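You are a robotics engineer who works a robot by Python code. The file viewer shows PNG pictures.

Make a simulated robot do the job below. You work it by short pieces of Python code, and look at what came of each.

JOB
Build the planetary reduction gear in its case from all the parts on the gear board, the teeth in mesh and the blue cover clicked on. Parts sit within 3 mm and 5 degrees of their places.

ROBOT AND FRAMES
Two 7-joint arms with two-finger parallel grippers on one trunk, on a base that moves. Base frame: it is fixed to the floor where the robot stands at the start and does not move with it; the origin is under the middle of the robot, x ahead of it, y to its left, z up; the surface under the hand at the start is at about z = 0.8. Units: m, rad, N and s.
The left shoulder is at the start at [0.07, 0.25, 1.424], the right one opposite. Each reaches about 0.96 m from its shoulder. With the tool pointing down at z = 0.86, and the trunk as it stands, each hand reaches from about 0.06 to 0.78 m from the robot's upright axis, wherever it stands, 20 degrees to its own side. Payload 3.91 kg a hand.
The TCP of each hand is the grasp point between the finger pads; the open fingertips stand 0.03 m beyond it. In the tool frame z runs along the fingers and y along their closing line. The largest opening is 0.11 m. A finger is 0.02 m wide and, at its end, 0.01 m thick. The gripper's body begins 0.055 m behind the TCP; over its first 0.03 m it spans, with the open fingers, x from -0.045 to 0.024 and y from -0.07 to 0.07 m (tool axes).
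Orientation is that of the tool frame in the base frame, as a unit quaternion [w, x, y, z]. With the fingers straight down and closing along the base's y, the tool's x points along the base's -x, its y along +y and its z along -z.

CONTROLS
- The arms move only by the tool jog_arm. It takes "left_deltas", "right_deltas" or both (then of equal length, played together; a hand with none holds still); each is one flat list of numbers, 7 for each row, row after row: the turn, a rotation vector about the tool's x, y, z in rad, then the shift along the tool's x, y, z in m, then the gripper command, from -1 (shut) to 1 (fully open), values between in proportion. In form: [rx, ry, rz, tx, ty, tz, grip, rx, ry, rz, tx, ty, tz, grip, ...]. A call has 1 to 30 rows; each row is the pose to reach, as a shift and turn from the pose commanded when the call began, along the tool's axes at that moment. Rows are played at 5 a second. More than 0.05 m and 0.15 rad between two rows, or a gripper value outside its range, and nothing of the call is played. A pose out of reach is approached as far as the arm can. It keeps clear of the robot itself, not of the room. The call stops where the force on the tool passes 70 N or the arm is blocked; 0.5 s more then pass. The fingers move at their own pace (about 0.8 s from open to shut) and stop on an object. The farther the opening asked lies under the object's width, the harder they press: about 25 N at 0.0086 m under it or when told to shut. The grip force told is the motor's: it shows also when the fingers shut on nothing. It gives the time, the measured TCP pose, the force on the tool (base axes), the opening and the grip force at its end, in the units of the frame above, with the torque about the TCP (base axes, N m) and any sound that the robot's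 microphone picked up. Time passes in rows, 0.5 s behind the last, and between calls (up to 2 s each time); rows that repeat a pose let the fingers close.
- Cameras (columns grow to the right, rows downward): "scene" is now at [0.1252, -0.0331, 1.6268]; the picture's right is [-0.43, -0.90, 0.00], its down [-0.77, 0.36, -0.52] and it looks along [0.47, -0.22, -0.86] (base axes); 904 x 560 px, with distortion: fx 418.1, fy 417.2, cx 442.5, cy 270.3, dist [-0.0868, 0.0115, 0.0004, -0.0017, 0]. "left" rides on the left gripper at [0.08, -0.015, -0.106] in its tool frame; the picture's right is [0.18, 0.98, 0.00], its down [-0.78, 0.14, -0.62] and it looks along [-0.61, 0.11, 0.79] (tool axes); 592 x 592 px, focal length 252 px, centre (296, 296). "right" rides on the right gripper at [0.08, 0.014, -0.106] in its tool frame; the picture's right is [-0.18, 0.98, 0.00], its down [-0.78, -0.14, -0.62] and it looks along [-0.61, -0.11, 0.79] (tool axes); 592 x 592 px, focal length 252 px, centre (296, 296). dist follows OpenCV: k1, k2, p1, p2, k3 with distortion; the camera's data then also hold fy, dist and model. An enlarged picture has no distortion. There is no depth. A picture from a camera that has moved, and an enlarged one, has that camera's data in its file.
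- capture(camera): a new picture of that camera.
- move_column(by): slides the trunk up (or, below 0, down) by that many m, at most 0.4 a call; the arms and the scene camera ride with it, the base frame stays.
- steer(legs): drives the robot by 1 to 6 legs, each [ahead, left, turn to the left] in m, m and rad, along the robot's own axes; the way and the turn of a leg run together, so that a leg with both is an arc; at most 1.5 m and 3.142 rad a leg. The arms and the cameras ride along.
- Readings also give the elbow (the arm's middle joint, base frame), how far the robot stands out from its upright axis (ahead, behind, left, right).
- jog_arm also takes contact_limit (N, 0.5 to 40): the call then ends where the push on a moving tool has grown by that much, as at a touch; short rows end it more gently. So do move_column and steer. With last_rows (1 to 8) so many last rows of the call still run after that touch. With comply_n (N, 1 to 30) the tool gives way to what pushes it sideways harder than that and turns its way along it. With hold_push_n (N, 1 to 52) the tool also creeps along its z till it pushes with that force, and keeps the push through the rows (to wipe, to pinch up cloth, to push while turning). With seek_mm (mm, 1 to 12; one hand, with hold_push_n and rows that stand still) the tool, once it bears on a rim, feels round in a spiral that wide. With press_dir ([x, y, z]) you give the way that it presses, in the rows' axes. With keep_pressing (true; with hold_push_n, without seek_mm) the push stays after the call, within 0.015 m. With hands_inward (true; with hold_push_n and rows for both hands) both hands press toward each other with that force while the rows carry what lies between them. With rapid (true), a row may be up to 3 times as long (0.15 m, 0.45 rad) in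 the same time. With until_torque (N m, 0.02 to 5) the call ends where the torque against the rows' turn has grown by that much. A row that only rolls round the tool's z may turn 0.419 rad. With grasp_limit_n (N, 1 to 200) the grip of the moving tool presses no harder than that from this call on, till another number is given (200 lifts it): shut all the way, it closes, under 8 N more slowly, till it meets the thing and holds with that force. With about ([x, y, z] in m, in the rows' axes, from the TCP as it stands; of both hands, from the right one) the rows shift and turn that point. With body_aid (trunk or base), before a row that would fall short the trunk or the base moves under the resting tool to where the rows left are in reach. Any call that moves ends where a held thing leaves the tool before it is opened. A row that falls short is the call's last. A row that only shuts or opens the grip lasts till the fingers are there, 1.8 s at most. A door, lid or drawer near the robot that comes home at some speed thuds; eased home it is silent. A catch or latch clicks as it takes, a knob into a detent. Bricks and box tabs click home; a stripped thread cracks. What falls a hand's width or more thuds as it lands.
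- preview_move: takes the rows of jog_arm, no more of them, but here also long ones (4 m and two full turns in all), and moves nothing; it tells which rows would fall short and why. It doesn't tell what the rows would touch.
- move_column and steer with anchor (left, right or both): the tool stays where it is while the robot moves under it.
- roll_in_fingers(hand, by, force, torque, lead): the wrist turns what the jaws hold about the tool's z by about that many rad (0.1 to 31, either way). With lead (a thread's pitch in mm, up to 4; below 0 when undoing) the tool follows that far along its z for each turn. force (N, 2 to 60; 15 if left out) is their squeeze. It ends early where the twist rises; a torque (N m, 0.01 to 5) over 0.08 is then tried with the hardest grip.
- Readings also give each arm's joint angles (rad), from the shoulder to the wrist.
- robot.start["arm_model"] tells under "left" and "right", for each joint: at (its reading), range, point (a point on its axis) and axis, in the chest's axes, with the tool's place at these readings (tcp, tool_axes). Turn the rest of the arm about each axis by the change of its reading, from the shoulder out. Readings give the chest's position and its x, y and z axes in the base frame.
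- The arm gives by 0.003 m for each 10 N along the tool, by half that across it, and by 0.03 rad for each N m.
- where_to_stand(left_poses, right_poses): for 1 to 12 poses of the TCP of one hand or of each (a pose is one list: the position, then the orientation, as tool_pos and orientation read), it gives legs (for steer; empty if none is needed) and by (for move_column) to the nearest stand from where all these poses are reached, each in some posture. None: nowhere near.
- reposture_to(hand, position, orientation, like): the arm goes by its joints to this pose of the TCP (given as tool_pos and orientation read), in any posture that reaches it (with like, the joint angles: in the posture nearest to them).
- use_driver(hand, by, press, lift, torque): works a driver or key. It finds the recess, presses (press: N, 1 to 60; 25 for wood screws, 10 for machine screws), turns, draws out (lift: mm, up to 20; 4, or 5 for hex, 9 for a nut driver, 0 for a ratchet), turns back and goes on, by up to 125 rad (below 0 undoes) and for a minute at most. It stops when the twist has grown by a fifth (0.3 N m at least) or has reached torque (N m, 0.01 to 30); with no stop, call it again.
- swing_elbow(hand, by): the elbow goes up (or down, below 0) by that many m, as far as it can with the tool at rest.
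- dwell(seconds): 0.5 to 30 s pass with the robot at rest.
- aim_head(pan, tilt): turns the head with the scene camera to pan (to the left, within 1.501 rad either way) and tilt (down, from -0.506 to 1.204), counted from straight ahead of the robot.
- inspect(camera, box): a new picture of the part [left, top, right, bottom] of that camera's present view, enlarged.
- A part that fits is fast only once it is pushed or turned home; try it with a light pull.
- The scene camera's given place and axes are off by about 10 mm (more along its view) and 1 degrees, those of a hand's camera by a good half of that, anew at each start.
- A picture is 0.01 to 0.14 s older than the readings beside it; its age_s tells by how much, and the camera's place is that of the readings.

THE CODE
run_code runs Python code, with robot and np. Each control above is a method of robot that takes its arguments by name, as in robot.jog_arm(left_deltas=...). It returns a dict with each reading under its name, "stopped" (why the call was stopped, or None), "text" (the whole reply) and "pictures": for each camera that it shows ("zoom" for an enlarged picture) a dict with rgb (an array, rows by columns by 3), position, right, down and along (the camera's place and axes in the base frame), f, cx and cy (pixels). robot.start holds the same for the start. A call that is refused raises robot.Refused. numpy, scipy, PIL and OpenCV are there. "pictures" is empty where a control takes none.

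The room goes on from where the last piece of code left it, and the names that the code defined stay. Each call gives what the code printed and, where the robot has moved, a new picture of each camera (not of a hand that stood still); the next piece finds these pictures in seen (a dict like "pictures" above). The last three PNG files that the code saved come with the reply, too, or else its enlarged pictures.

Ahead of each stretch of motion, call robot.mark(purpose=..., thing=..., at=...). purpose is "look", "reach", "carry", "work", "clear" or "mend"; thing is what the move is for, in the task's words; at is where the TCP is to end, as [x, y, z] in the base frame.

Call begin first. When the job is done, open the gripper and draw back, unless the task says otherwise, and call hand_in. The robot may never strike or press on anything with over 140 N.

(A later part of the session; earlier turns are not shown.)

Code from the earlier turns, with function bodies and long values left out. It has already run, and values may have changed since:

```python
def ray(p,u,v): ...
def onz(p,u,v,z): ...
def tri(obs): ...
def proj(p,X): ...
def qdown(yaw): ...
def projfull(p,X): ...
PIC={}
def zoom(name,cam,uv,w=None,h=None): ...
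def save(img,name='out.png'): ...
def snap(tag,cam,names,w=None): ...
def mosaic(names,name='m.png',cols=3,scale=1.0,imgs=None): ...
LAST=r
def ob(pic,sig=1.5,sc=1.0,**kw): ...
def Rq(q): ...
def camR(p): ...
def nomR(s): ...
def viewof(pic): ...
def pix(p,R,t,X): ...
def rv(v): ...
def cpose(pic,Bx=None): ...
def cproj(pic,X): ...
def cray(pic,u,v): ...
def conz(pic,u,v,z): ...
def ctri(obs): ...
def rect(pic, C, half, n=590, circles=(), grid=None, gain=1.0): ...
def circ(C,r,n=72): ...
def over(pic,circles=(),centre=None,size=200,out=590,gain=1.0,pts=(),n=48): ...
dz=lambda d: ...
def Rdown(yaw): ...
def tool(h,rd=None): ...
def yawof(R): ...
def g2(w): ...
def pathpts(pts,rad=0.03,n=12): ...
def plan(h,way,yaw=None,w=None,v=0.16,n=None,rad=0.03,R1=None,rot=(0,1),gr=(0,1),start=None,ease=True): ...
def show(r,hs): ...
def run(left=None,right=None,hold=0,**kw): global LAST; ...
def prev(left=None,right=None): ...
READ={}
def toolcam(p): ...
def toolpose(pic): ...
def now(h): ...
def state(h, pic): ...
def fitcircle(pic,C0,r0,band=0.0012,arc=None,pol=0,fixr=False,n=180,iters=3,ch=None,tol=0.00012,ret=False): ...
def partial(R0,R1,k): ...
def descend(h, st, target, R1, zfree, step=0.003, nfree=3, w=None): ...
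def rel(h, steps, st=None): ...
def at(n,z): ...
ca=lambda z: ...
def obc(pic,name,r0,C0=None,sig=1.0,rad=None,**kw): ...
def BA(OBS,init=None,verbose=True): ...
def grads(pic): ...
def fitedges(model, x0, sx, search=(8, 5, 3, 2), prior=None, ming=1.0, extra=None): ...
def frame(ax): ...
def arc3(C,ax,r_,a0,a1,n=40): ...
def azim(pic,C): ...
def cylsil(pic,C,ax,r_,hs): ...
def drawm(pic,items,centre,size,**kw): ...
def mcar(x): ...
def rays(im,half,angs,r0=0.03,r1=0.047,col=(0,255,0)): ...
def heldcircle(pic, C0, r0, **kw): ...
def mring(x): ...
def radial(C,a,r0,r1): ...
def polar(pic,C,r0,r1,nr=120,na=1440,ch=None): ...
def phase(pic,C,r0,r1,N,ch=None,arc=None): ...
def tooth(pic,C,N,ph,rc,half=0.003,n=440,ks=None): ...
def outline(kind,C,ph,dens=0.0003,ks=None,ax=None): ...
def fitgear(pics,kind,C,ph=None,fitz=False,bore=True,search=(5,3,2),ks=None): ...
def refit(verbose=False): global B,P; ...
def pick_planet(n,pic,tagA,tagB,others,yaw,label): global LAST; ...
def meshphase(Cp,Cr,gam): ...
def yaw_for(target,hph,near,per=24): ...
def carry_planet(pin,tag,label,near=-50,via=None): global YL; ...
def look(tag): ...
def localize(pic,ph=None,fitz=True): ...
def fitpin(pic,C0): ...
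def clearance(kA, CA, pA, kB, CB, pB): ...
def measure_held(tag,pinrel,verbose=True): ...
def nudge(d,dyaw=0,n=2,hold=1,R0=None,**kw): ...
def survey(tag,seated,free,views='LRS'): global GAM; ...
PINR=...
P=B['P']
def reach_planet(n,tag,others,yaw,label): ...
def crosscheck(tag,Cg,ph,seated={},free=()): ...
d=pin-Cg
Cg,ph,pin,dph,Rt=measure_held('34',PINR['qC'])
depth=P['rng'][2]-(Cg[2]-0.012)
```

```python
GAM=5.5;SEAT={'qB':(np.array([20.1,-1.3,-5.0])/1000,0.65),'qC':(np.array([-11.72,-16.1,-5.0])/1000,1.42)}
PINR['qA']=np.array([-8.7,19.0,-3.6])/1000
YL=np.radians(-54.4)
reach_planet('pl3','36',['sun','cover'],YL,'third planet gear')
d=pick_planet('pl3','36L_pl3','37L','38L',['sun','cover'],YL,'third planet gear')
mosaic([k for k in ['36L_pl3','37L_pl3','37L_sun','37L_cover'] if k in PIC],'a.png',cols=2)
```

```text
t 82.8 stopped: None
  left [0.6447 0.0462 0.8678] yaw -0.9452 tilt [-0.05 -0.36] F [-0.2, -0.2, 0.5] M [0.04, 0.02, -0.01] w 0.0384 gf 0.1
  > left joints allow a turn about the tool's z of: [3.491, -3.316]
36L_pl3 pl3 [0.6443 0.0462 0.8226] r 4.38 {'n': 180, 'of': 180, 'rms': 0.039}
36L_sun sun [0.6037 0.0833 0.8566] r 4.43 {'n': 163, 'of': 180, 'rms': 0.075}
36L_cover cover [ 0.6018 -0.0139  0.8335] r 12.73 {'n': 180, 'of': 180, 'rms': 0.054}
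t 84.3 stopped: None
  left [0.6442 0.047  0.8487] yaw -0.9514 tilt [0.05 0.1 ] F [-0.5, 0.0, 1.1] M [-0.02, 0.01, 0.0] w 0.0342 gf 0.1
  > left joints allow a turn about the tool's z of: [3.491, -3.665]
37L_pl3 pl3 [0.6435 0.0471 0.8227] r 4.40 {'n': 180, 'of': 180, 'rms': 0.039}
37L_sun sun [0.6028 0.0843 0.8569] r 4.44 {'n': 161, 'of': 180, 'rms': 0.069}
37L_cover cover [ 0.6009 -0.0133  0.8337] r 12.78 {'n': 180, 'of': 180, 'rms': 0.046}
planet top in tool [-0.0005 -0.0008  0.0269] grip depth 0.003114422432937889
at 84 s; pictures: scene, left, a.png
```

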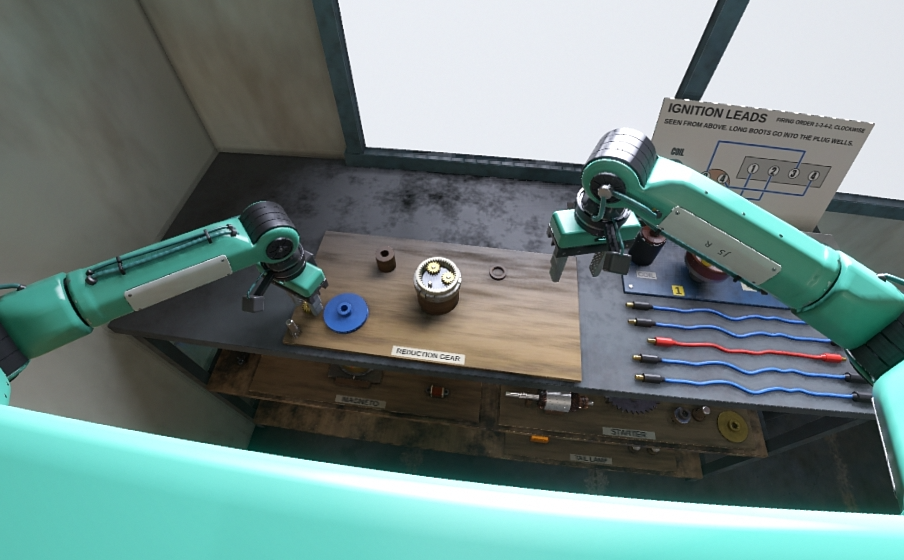

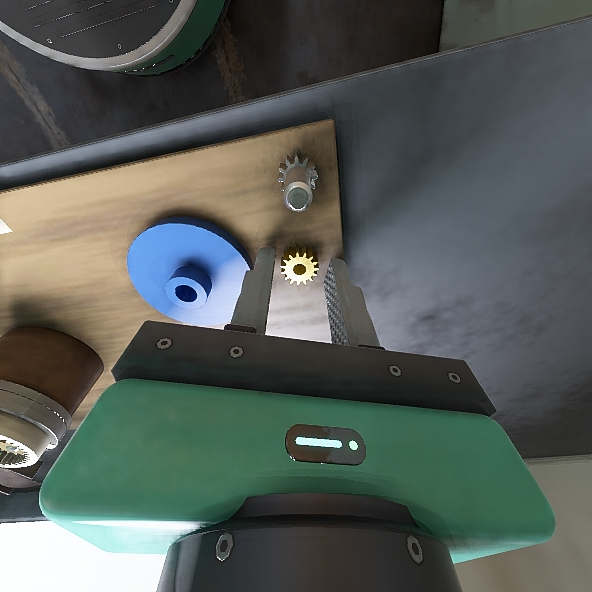

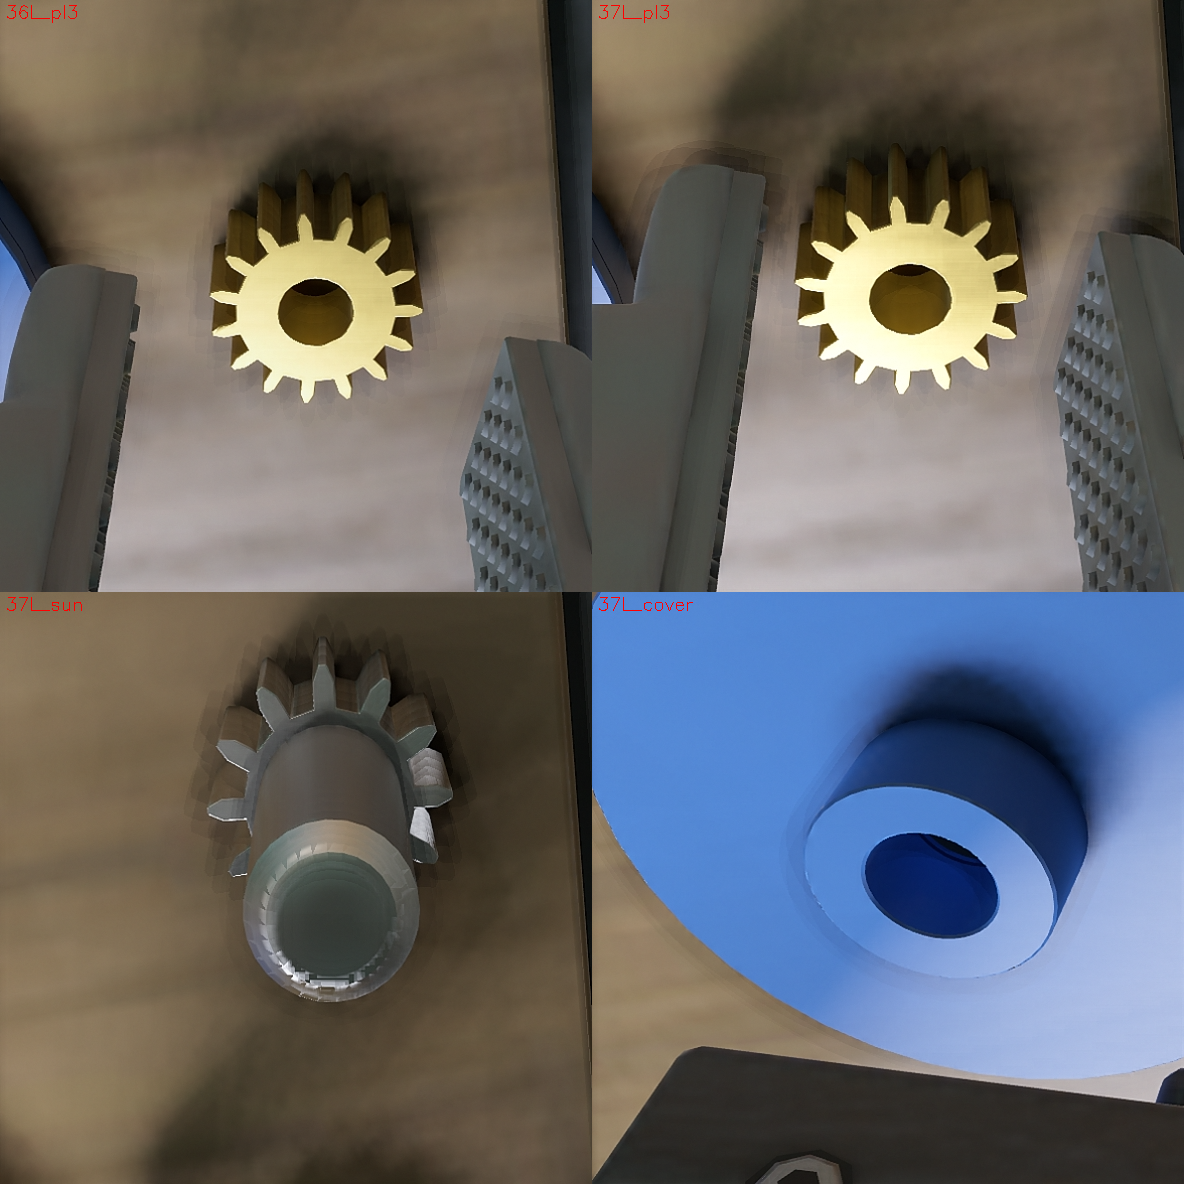

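```python
Rt,pt=toolpose('37L_pl3');dd=Rt@np.array([0,-0.0005,0.0011])
READ['38']=run(left=rel('left',[(*dd,0.034),(*dd,0.030),(*dd,0),(*dd,0)]))
snap('38L','left',['pl3','cover','sun']);obc('38L_cover','cover',0.0128,band=0.002);obc('38L_sun','sun',0.0044,band=0.002);refit()
C0=fitcircle('38L_pl3',P['pl3'],0.0043,band=0.002)[0];Rt,pt=toolpose('38L_pl3')
Cz,ph,e=fitgear('38L_pl3','planet',C0,fitz=True);h1=Rt.T@(Cz-pt)+[0.0006,-0.0001,-0.001]
Cg,ph,e=fitgear('38L_pl3','planet',C0);h2=Rt.T@(Cg-pt);HPH=(ph-np.degrees(yawof(Rt)))%24;HELD=(h1+h2)/2;print(h1,h2,HPH,e)
if 0.024<HELD[2]<0.0268 and LAST['left_grip_width']>0.022:
    RG=(None,GAM);P['qAn']=P['rng']+PINR['qA']
    carry_planet('qAn','39','third planet gear onto its pin',near=-54)
    Cg,ph,pin,dph,Rt=measure_held('39',PINR['qA']);crosscheck('39',Cg,ph,SEAT,[])
```

```text
t 85.6 stopped: None
  left [0.6441 0.0483 0.8463] yaw -0.9514 tilt [0.15 0.05] F [0.3, 1.0, 0.0] M [-0.01, 0.01, -0.07] w 0.0237 gf 25.2
  > left joints allow a turn about the tool's z of: [3.491, -3.665]
38L_cover cover [ 0.6009 -0.0124  0.8337] r 12.63 {'n': 180, 'of': 180, 'rms': 0.048}
38L_sun sun [0.6028 0.0841 0.857 ] r 4.38 {'n': 171, 'of': 180, 'rms': 0.074}
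[0.0004 0.0002 0.0247] [0.0001 0.0002 0.0251] 6.050256014981272 0.5
to [ 0.5526 -0.1667  0.9276] -52.93528549989449
t 88.9 stopped: None
  left [ 0.5537 -0.1676  0.9283] yaw -0.9246 tilt [-0.    0.26] F [0.8, 0.2, -0.1] M [-0.04, 0.02, 0.02] w 0.0237 gf 24.9
  > left joints allow a turn about the tool's z of: [3.84, -2.443]
ring phase 5.62 fit 0.25/0.49; planet to pin [-0.98  0.79] mm, turn 0.32 deg; bottom over ring top 3.74 mm; slip [-0.03 -0.01 -0.  ]; gap 0.10; tilt [0.21 0.11]
scene sees it at [ 0.03 -0.05  0.  ] {'n': 169, 'of': 180, 'rms': 0.058}
at 89 s; pictures: scene, left, a.png, b.png, c.png
```

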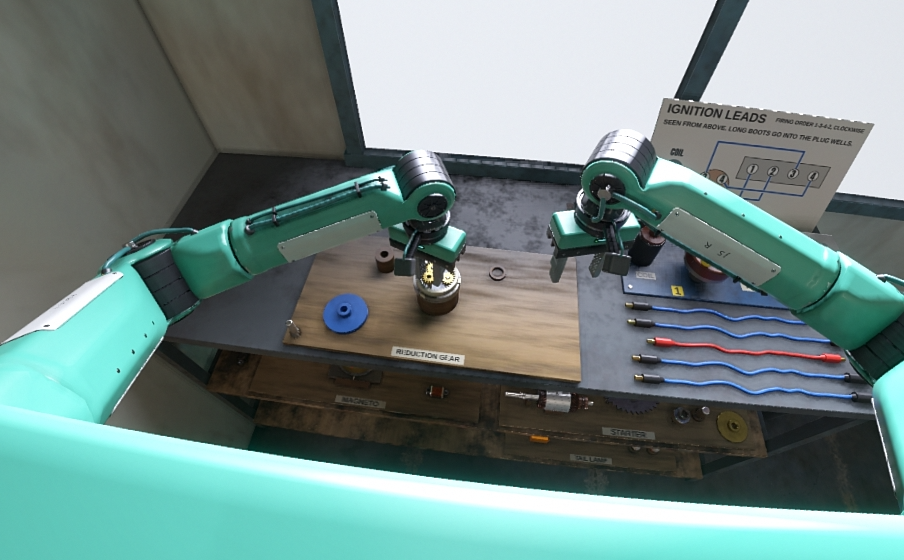

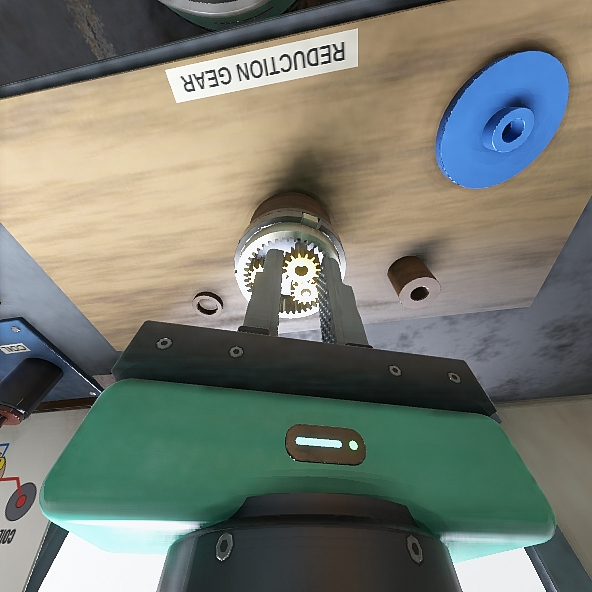

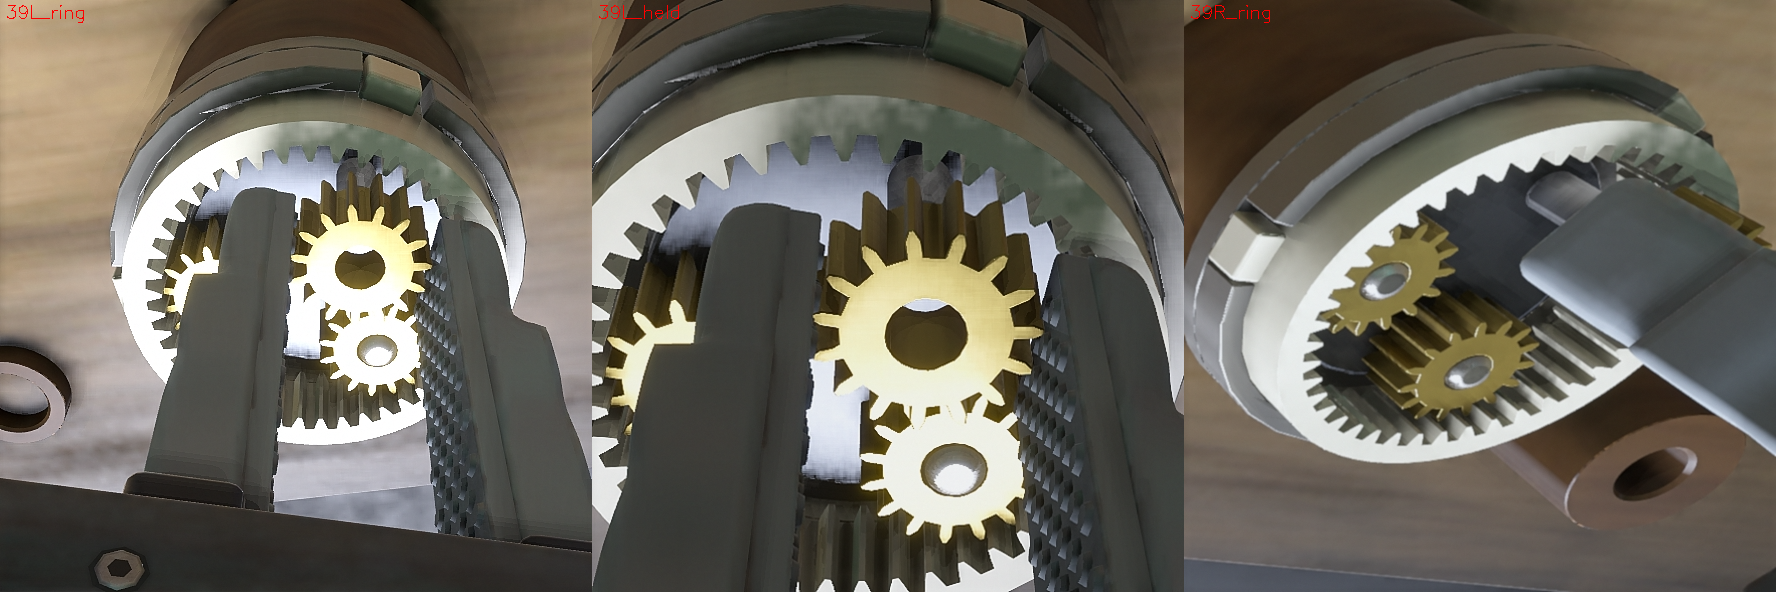

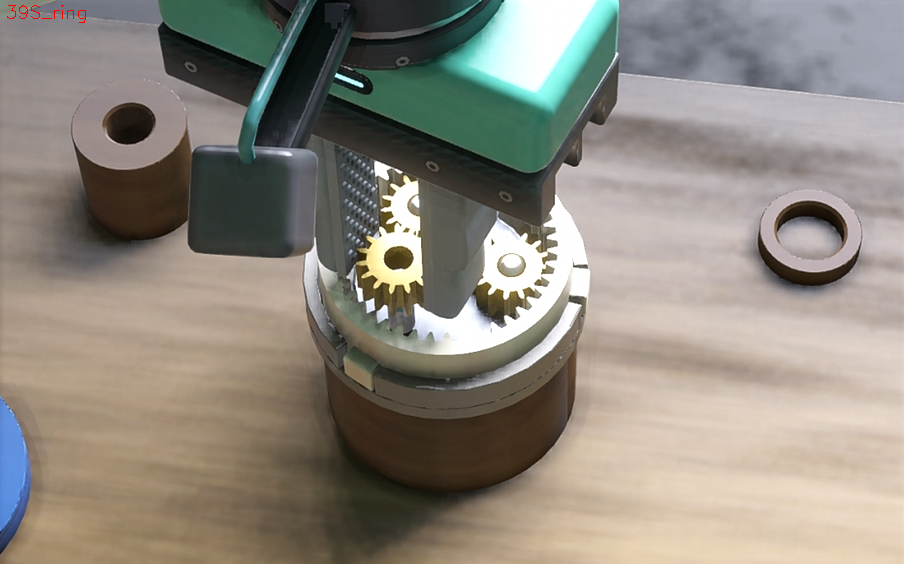

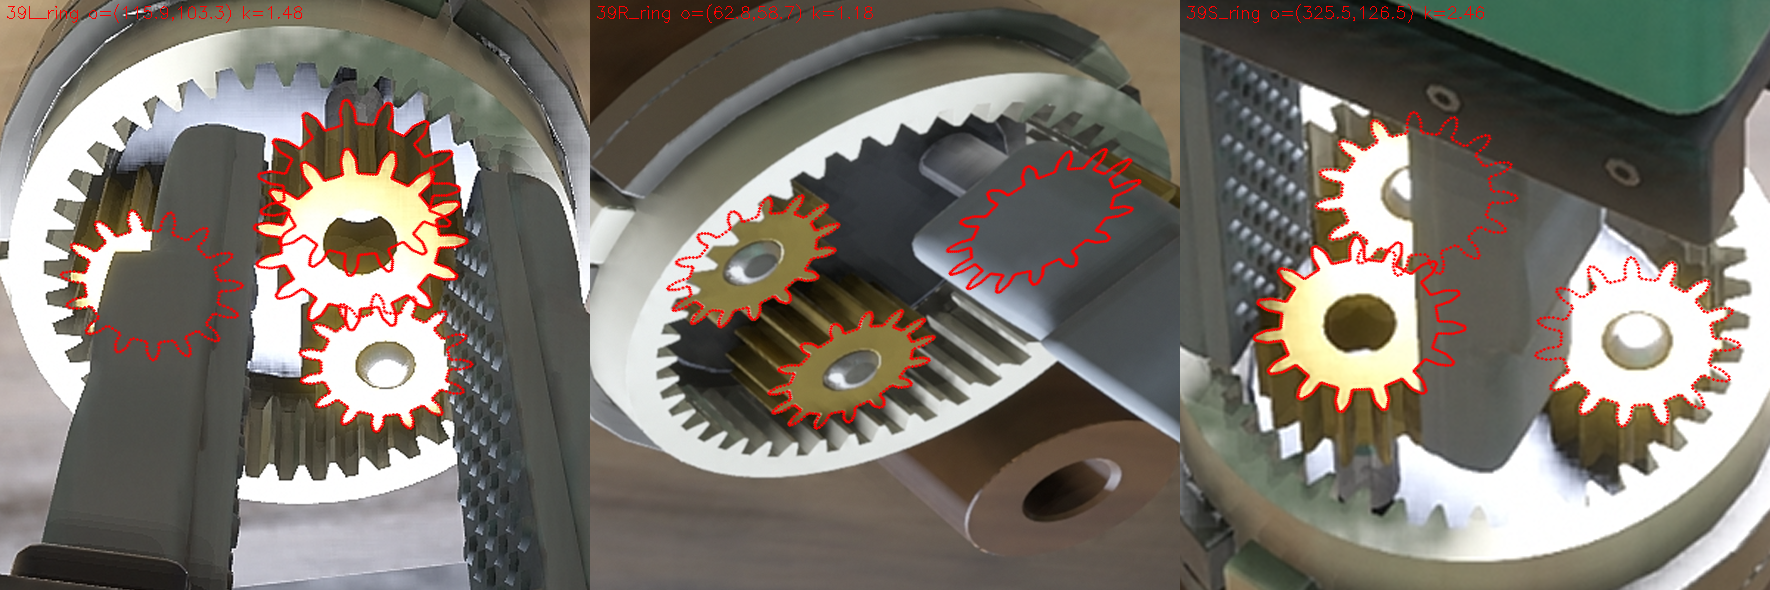

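```python
d=pin-Cg;d[2]=-0.002
READ['40']=nudge(d,dph,n=2);look('40');Cg,ph,pin,dph,Rt=measure_held('40',PINR['qA'])
if clearance('planet',Cg,ph,'ring',P['rng'],GAM)>0.3 and np.linalg.norm((pin-Cg)[:2])<0.0007:
    d=(pin-Cg)*0.5;d[2]=-(Cg[2]-0.012-P['rng'][2])-0.0052
    READ['41']=nudge(d,0,n=6,hold=1,contact_limit=3);look('41');Cg,ph,pin,dph,Rt=measure_held('41',PINR['qA'])
```

```text
t 89.9 stopped: None
  left [ 0.5532 -0.167   0.9269] yaw -0.9130 tilt [0.1  0.21] F [0.8, 0.1, -0.9] M [-0.01, 0.06, 0.02] w 0.0237 gf 24.5
  > left joints allow a turn about the tool's z of: [4.014, -2.443]
ring phase 5.64 fit 0.25/0.5; planet to pin [-0.09  0.16] mm, turn -0.15 deg; bottom over ring top 1.44 mm; slip [-0.02 -0.01 -0.  ]; gap 0.27; tilt [0.11 0.15]
at 90 s; pictures: scene, a.png, b.png
```

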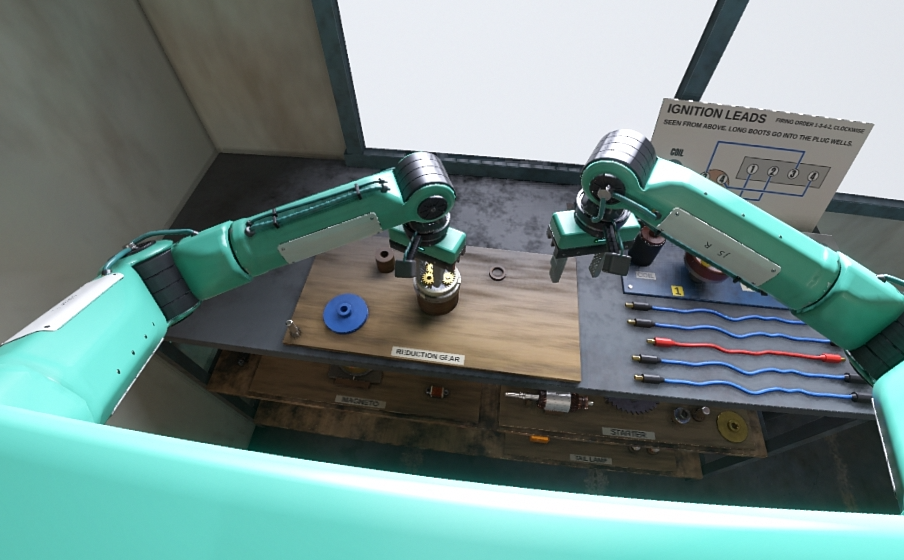

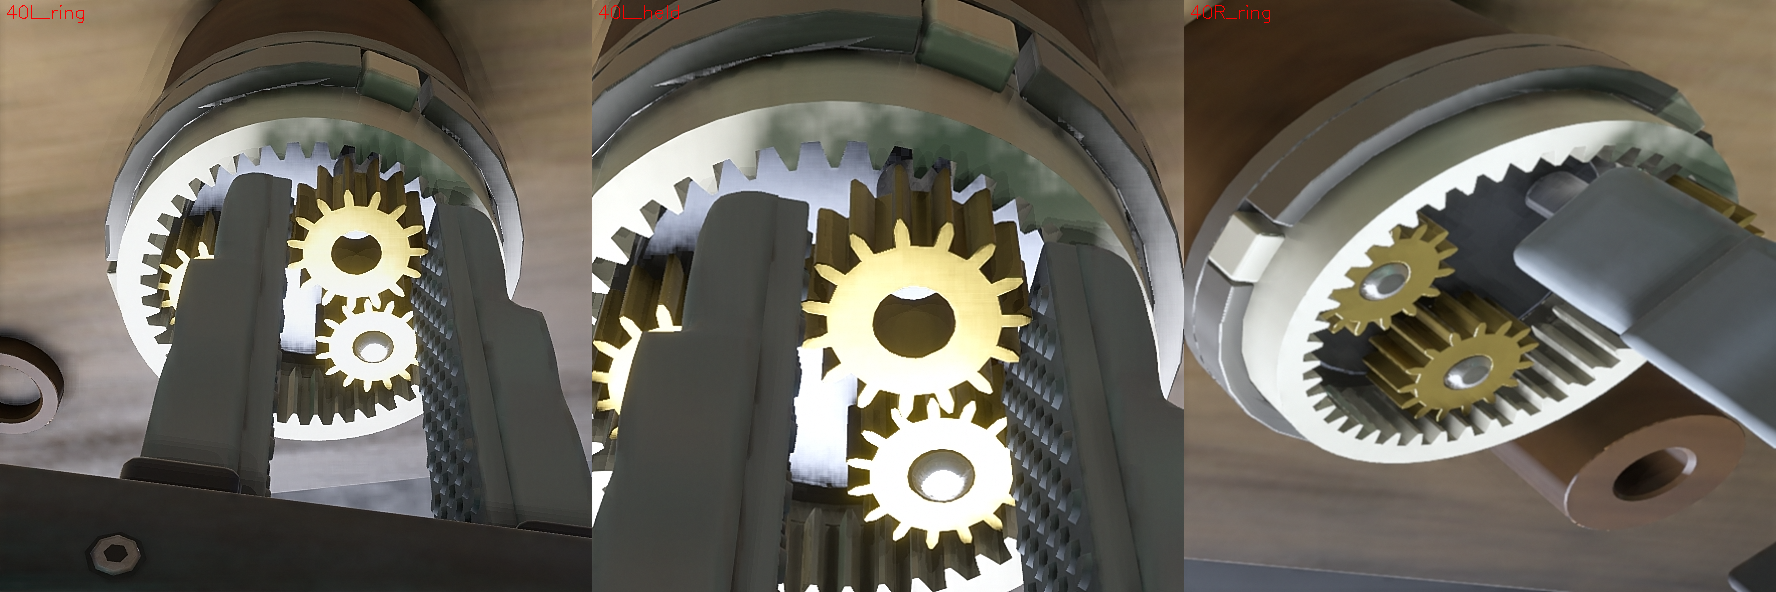

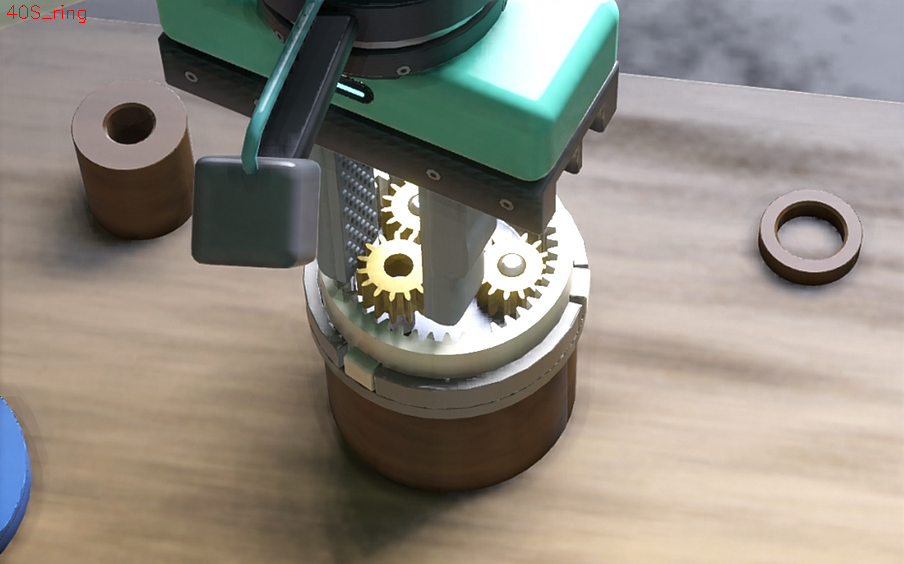

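```python
inw=-PINR['qA']/np.linalg.norm(PINR['qA'][:2]);inw[2]=0
print([round(clearance('planet',Cg+inw*k/1000,ph,'ring',P['rng'],5.56),2) for k in(0,.2,.4,.6)])
d=inw*0.0004;ztot=-(Cg[2]-0.012-P['rng'][2])-0.0052
R0=now('left')[0]
rows=[np.r_[0,0,0,R0.T@(d+dz(ztot*k/7)),-1] for k in (0.5,1.2,2.2,3.4,4.6,5.8,7,7)]
READ['41']=run(left=rows,contact_limit=3);look('41');Cg,ph,pin,dph,Rt=measure_held('41',PINR['qA'])
```

```text
[np.float64(0.27), np.float64(0.4), np.float64(0.49), np.float64(0.58)]
t 92.0 stopped: stopped in row 8 (left hand): the force on the tool changed by as much as was asked; the commanded pose now lies on the row's line, as far along as the tool got
  left [ 0.5528 -0.1677  0.9209] yaw -0.9130 tilt [-0.    0.26] F [-0.6, 0.2, -0.9] M [0.03, 0.05, 0.02] w 0.0237 gf 25.1
  > left joints allow a turn about the tool's z of: [4.014, -2.443]
  > stopped in row 8 (left hand): the force on the tool changed by as much as was asked; the commanded pose now lies on the row's line, as far along as the tool got
ring phase 5.58 fit 0.25/0.5; planet to pin [-0.27  0.26] mm, turn -0.27 deg; bottom over ring top -4.58 mm; slip [-0.01 -0.   -0.  ]; gap 0.36; tilt [0.06 0.36]
at 92 s; pictures: scene, left, a.png, b.png
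```

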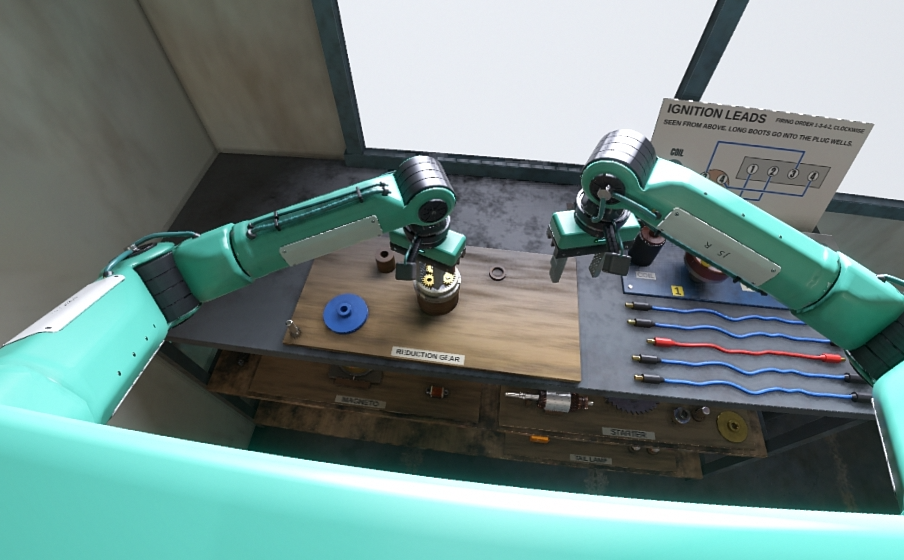

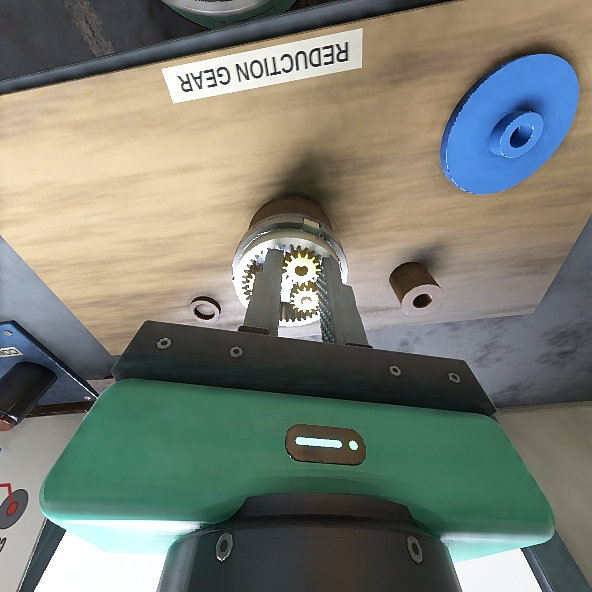

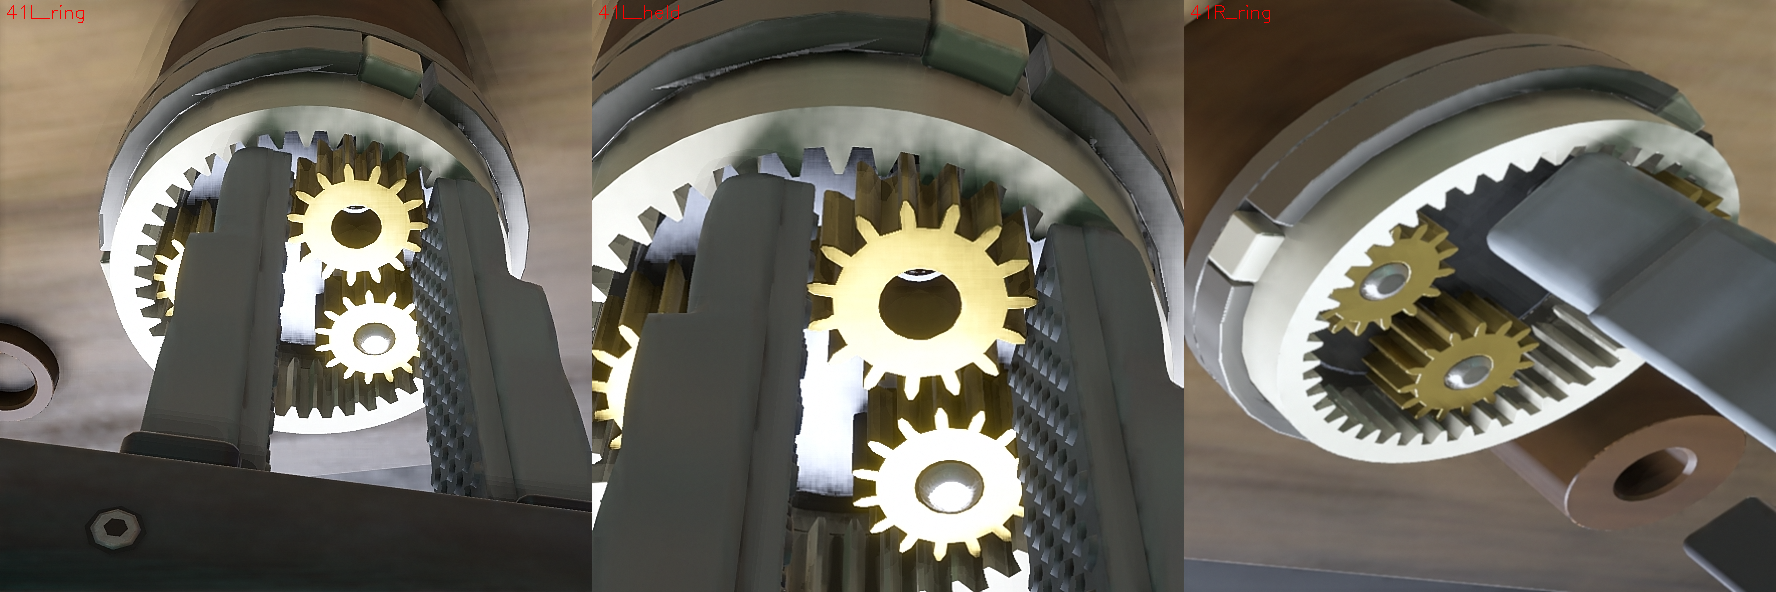

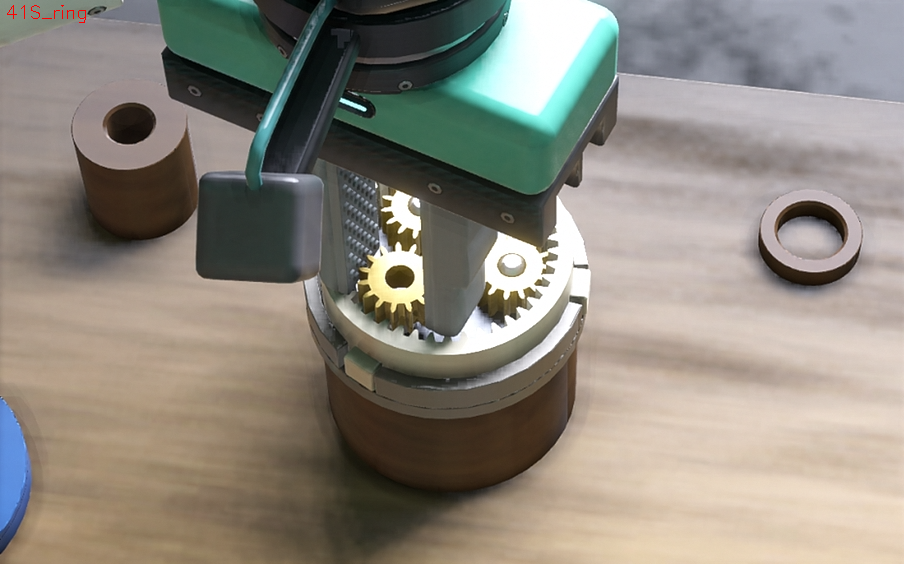

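```python
robot.mark(purpose='clear',thing='third planet gear',at=[0.553,-0.167,0.95])
READ['42']=run(left=rel('left',[(0,0,0.0003,0.033),(0,0,0.0005,0.033),(0,0,0.008,0.033),(0.002,0.004,0.030,0.036)]));look('42')
SE=survey('42',['qA','qB','qC'],[])
```

```text
t 93.7 stopped: None
  left [ 0.5553 -0.1631  0.9505] yaw -0.9157 tilt [-0.05  0.41] F [-0.6, 0.4, 0.3] M [-0.01, -0.02, -0.01] w 0.0359 gf 0.0
  > left joints allow a turn about the tool's z of: [3.84, -2.443]
42L_ring 5.51 0.24 [-0.   -0.07 -1.08]
42R_ring 5.56 0.23 [ 0.17 -0.39  0.03]
42S_ring 5.62 0.24 [ 0.28 -0.51  0.  ]
  planet qA [-8.66 18.87 -4.6 ] 3.52 0.24 | all views [-8.61 18.8  -4.84] 3.49 ideal 1.08 gap -0.09
  planet qB [20.18 -1.49 -4.6 ] 0.04 0.25 | all views [20.33 -1.6  -4.91] 0.08 ideal 23.03 gap 0.39
  planet qC [-11.16 -16.79  -4.6 ] 21.6 0.67 | all views [-11.33 -16.45  -4.92] 0.66 ideal 21.92 gap 0.51
at 94 s; pictures: scene, left, a.png, b.png, c.png
```

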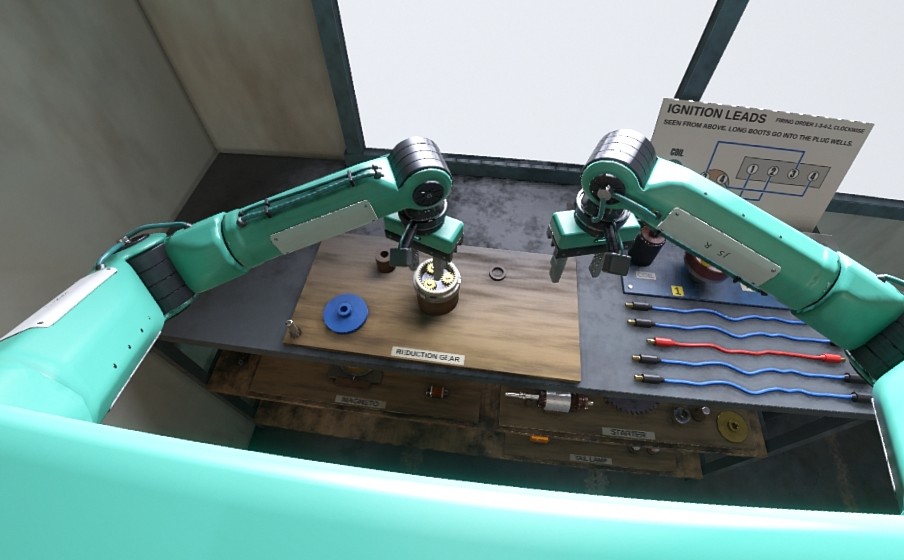

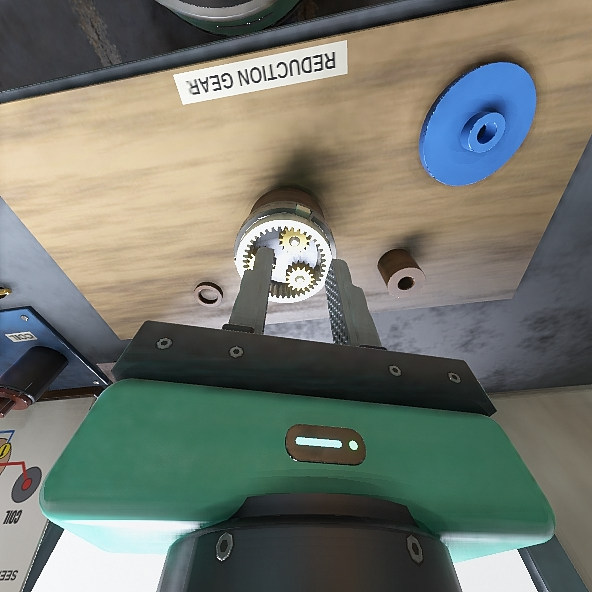

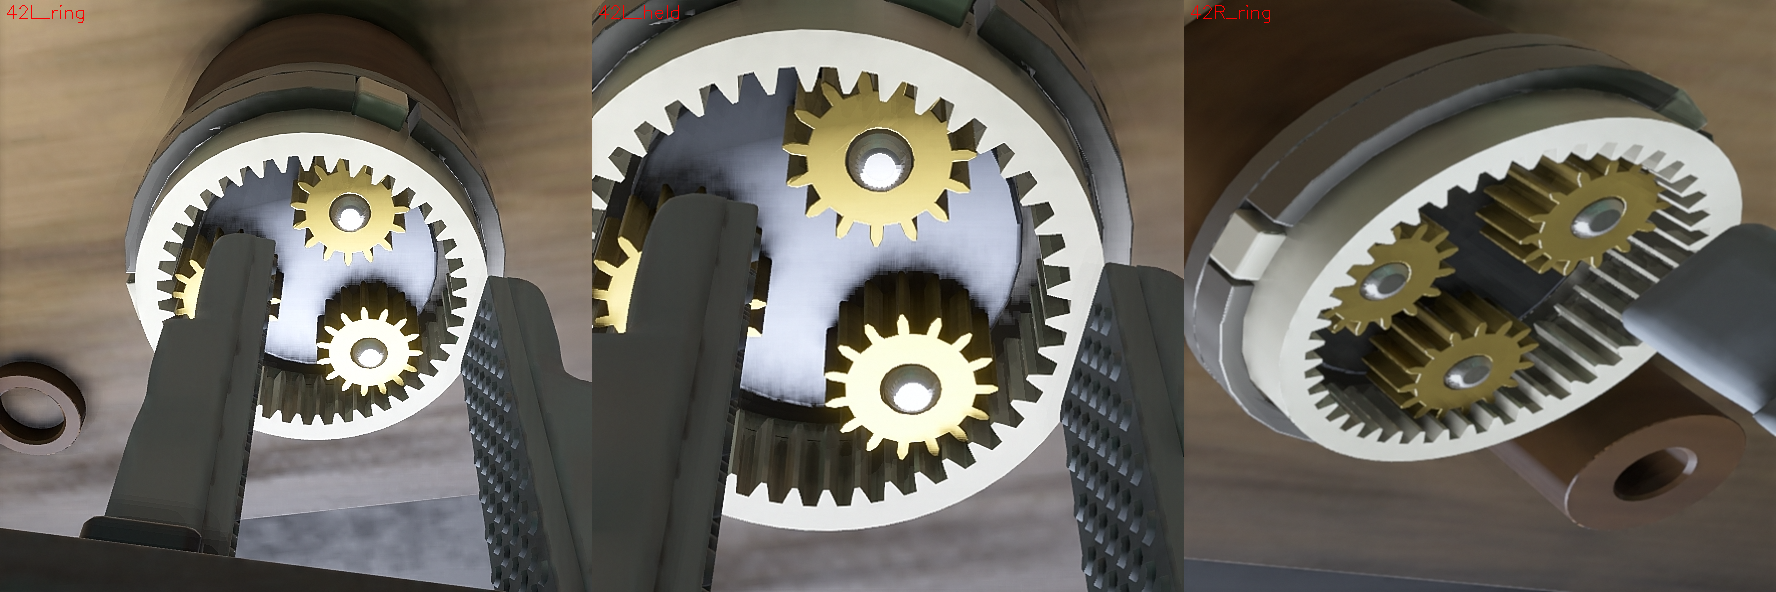

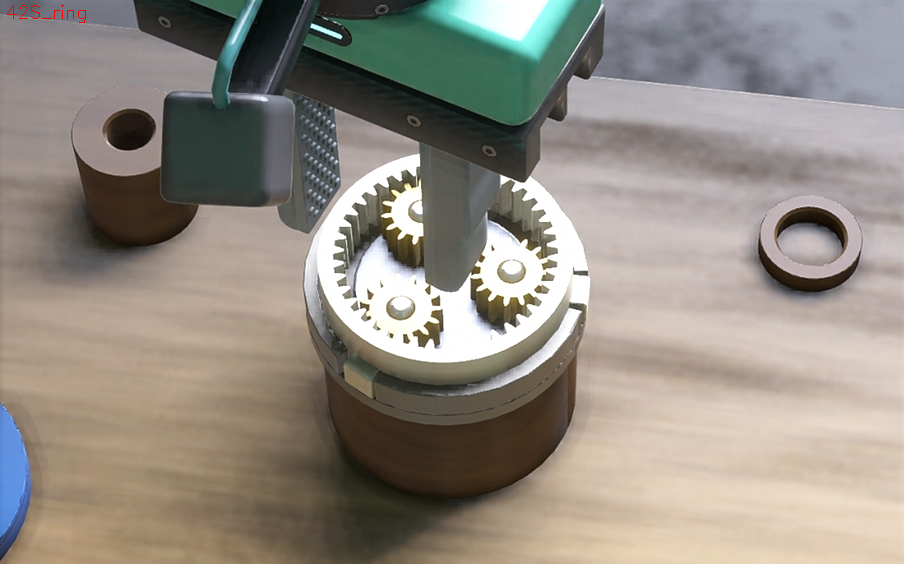

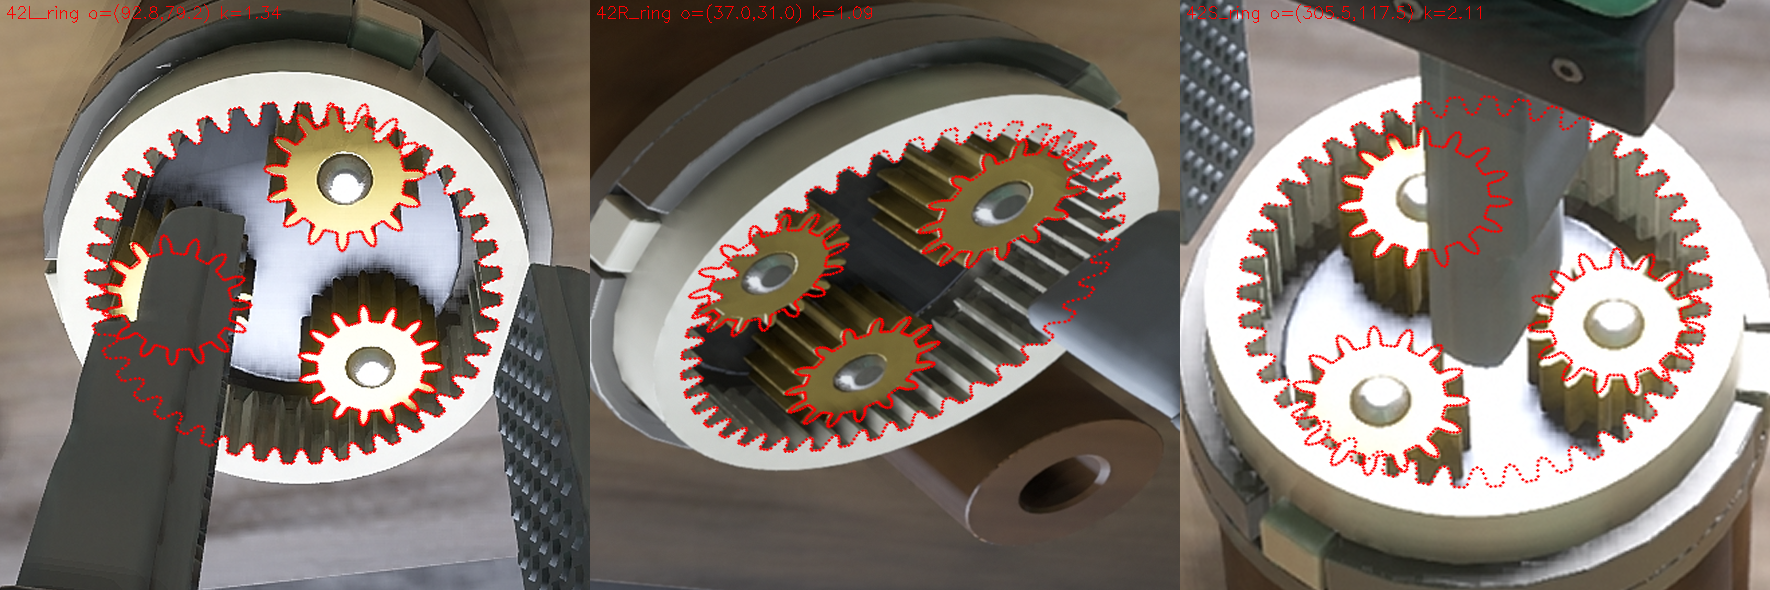

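```python
from scipy.optimize import minimize
def seatfit(pics,c0,p0):
    Cz,ph,e=fitgear(pics,'planet',P['rng']+np.r_[c0[:2],-0.0049],p0,search=(4,2.5,2));return Cz-P['rng'],ph,e
SEAT={}
for k,pics,c0,p0 in (('qA',['42L_held','42R_ring','42S_ring'],[-8.61,18.8],3.5),('qB',['42L_held','42R_ring'],[20.33,-1.6],0.08),('qC',['42R_ring','42S_ring'],[-11.4,-16.4],0.7)):
    c_,p_,e=seatfit(pics,np.array(c0)/1000,p0);SEAT[k]=(c_,p_);print(k,(c_*1000).round(2),round(p_,2),e,[np.round(np.r_[seatfit([q],c_,p_)[0][:2]*1000,seatfit([q],c_,p_)[1]],2) for q in pics])
def sungap(x): return [clearance('sun',np.r_[x[:2]/1000,0],x[2],'planet',c_,p_) for c_,p_ in SEAT.values()]
def bestsun():
    cen=np.mean([c_[:2] for c_,_ in SEAT.values()],0)*1000
    sc_=[(min(sungap(np.r_[cen,p_])),p_) for p_ in np.arange(0,30,1.5)];p0=max(sc_)[1]
    s=minimize(lambda x:-min(sungap(x)),np.r_[cen,p0],method='Nelder-Mead',options=dict(initial_simplex=np.r_[cen,p0]+np.r_[np.zeros((1,3)),np.diag([.3,.3,1.5])],xatol=0.01,fatol=0.005))
    print('carrier centre',cen,'gap there',max(sc_),'best',s.x,np.round(sungap(s.x),2));return s.x
SUN=bestsun()
for p_ in('37L_sun','38L_sun','21L_sun'):
    print(p_,fitgear(p_,'sun',at('sun',0.8224)))
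print(P['sun'])
```

```text
qA [-8.59 18.76 -4.9 ] 3.49 0.27 [array([-8.56, 18.78,  3.53]), array([-8.69, 18.63,  3.56]), array([-8.64, 18.76,  3.55])]
qB [20.32 -1.64 -4.9 ] 0.08 0.26 [array([20.34, -1.62,  0.07]), array([20.23, -1.72,  0.05])]
qC [-11.41 -16.38  -4.9 ] 1.42 0.26 [array([-11.44, -16.38,   1.32]), array([-11.38, -16.38,   1.55])]
carrier centre [0.1099 0.2492] gap there (np.float64(0.5281628075035554), np.float64(16.5)) best [ 0.2664  0.4261 16.6746] [0.68 0.68 0.69]
37L_sun (array([0.6039, 0.0844, 0.8224]), np.float64(21.6366942534618), 0.85)
38L_sun (array([0.6037, 0.0844, 0.8224]), np.float64(21.939091076712973), 0.82)
21L_sun (array([0.6034, 0.0842, 0.8224]), np.float64(18.975587316675572), 0.68)
[0.6037 0.0845 0.8571]
at 94 s; pictures: none, as the robot has not moved
```

```python
YL=np.radians(-50);st=now('left');tp=at('sun',0.900)
robot.mark(purpose='reach',thing='sun gear shaft',at=[float(tp[0]),float(tp[1]),0.867])
READ['43']=run(left=plan('left',[np.r_[tp[:2],0.955],tp],yaw=YL,w=0.030,v=0.16,rad=0.045,start=st),hold=1)
a=snap('43L','left',[('sun',P['sun']-dz(0.015)),'cover','nl'])
obc('43L_sun','sun',0.0044,band=0.002);obc('43L_cover','cover',0.0128,band=0.002);refit()
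def sunmodel(pic,top,ax,ph,hgear=0.0345,shaft=True):
    # top: middle of the shaft's end; ax: up along the shaft
    ax=ax/np.linalg.norm(ax);G=top-ax*hgear;az=azim(pic,G);out=[]
    for k in range(12):
        d=(ph+30*k-az+180)%360-180
        if abs(d)<95: out.append((pic,outline('sun',G,ph,ks=[k],ax=ax,dens=0.0002)))
        if abs(d)<50:
            o=outline('sun',G-ax*0.012,ph,ks=[k],ax=ax,dens=0.0002);m=len(o);out.append((pic,o[m//2-9:m//2+9]))
    if shaft: out.append((pic,arc3(G,ax,0.006,az-70,az+70,30)))
    return out
def f_(x): return sum([sunmodel(p_,np.r_[x[:2],P['sun'][2]],np.array([0,0,1.]),19.0,x[3])[:0]+[(q,(X-np.r_[x[:2],0])@rv([0,0,np.radians(x[2]-19)]).T+np.r_[x[:2],0]) for q,X in sunmodel(p_,np.r_[x[:2],P['sun'][2]],np.array([0,0,1.]),19.0,x[3])] for p_ in('43L_sun',)],[])
x,e=fitedges(f_,np.r_[P['sun'][:2],19.0,0.0345],[1e-3,1e-3,1,1e-3],search=(6,4,2),prior=np.array([.0003,.0003,3,.002]));print(P['sun'],x,e)
mosaic(None,'a.png',imgs=[drawm('43L_sun',f_(x),P['sun']-dz(0.022),330,gain=1.5),drawm('37L_sun',sunmodel('37L_sun',P['sun'],np.array([0,0,1.]),x[2],x[3]),P['sun']-dz(0.022),450,gain=1.5)])
```

```text
t 96.5 stopped: None
  left [0.6019 0.0865 0.8962] yaw -0.8710 tilt [ 0.1  -0.05] F [0.2, 0.1, 0.4] M [0.0, 0.04, 0.0] w 0.031 gf 0.0
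  > left joints allow a turn about the tool's z of: [3.665, -2.967]
43L_sun sun [0.6049 0.0844 0.8571] r 4.01 {'n': 145, 'of': 180, 'rms': 0.084}
43L_cover cover [ 0.6027 -0.0117  0.8337] r 12.59 {'n': 180, 'of': 180, 'rms': 0.046}
[0.6038 0.0845 0.8575] [ 0.6037  0.0846 19.448   0.0323] 0.2495134534656864
at 97 s; pictures: scene, left, a.png
```

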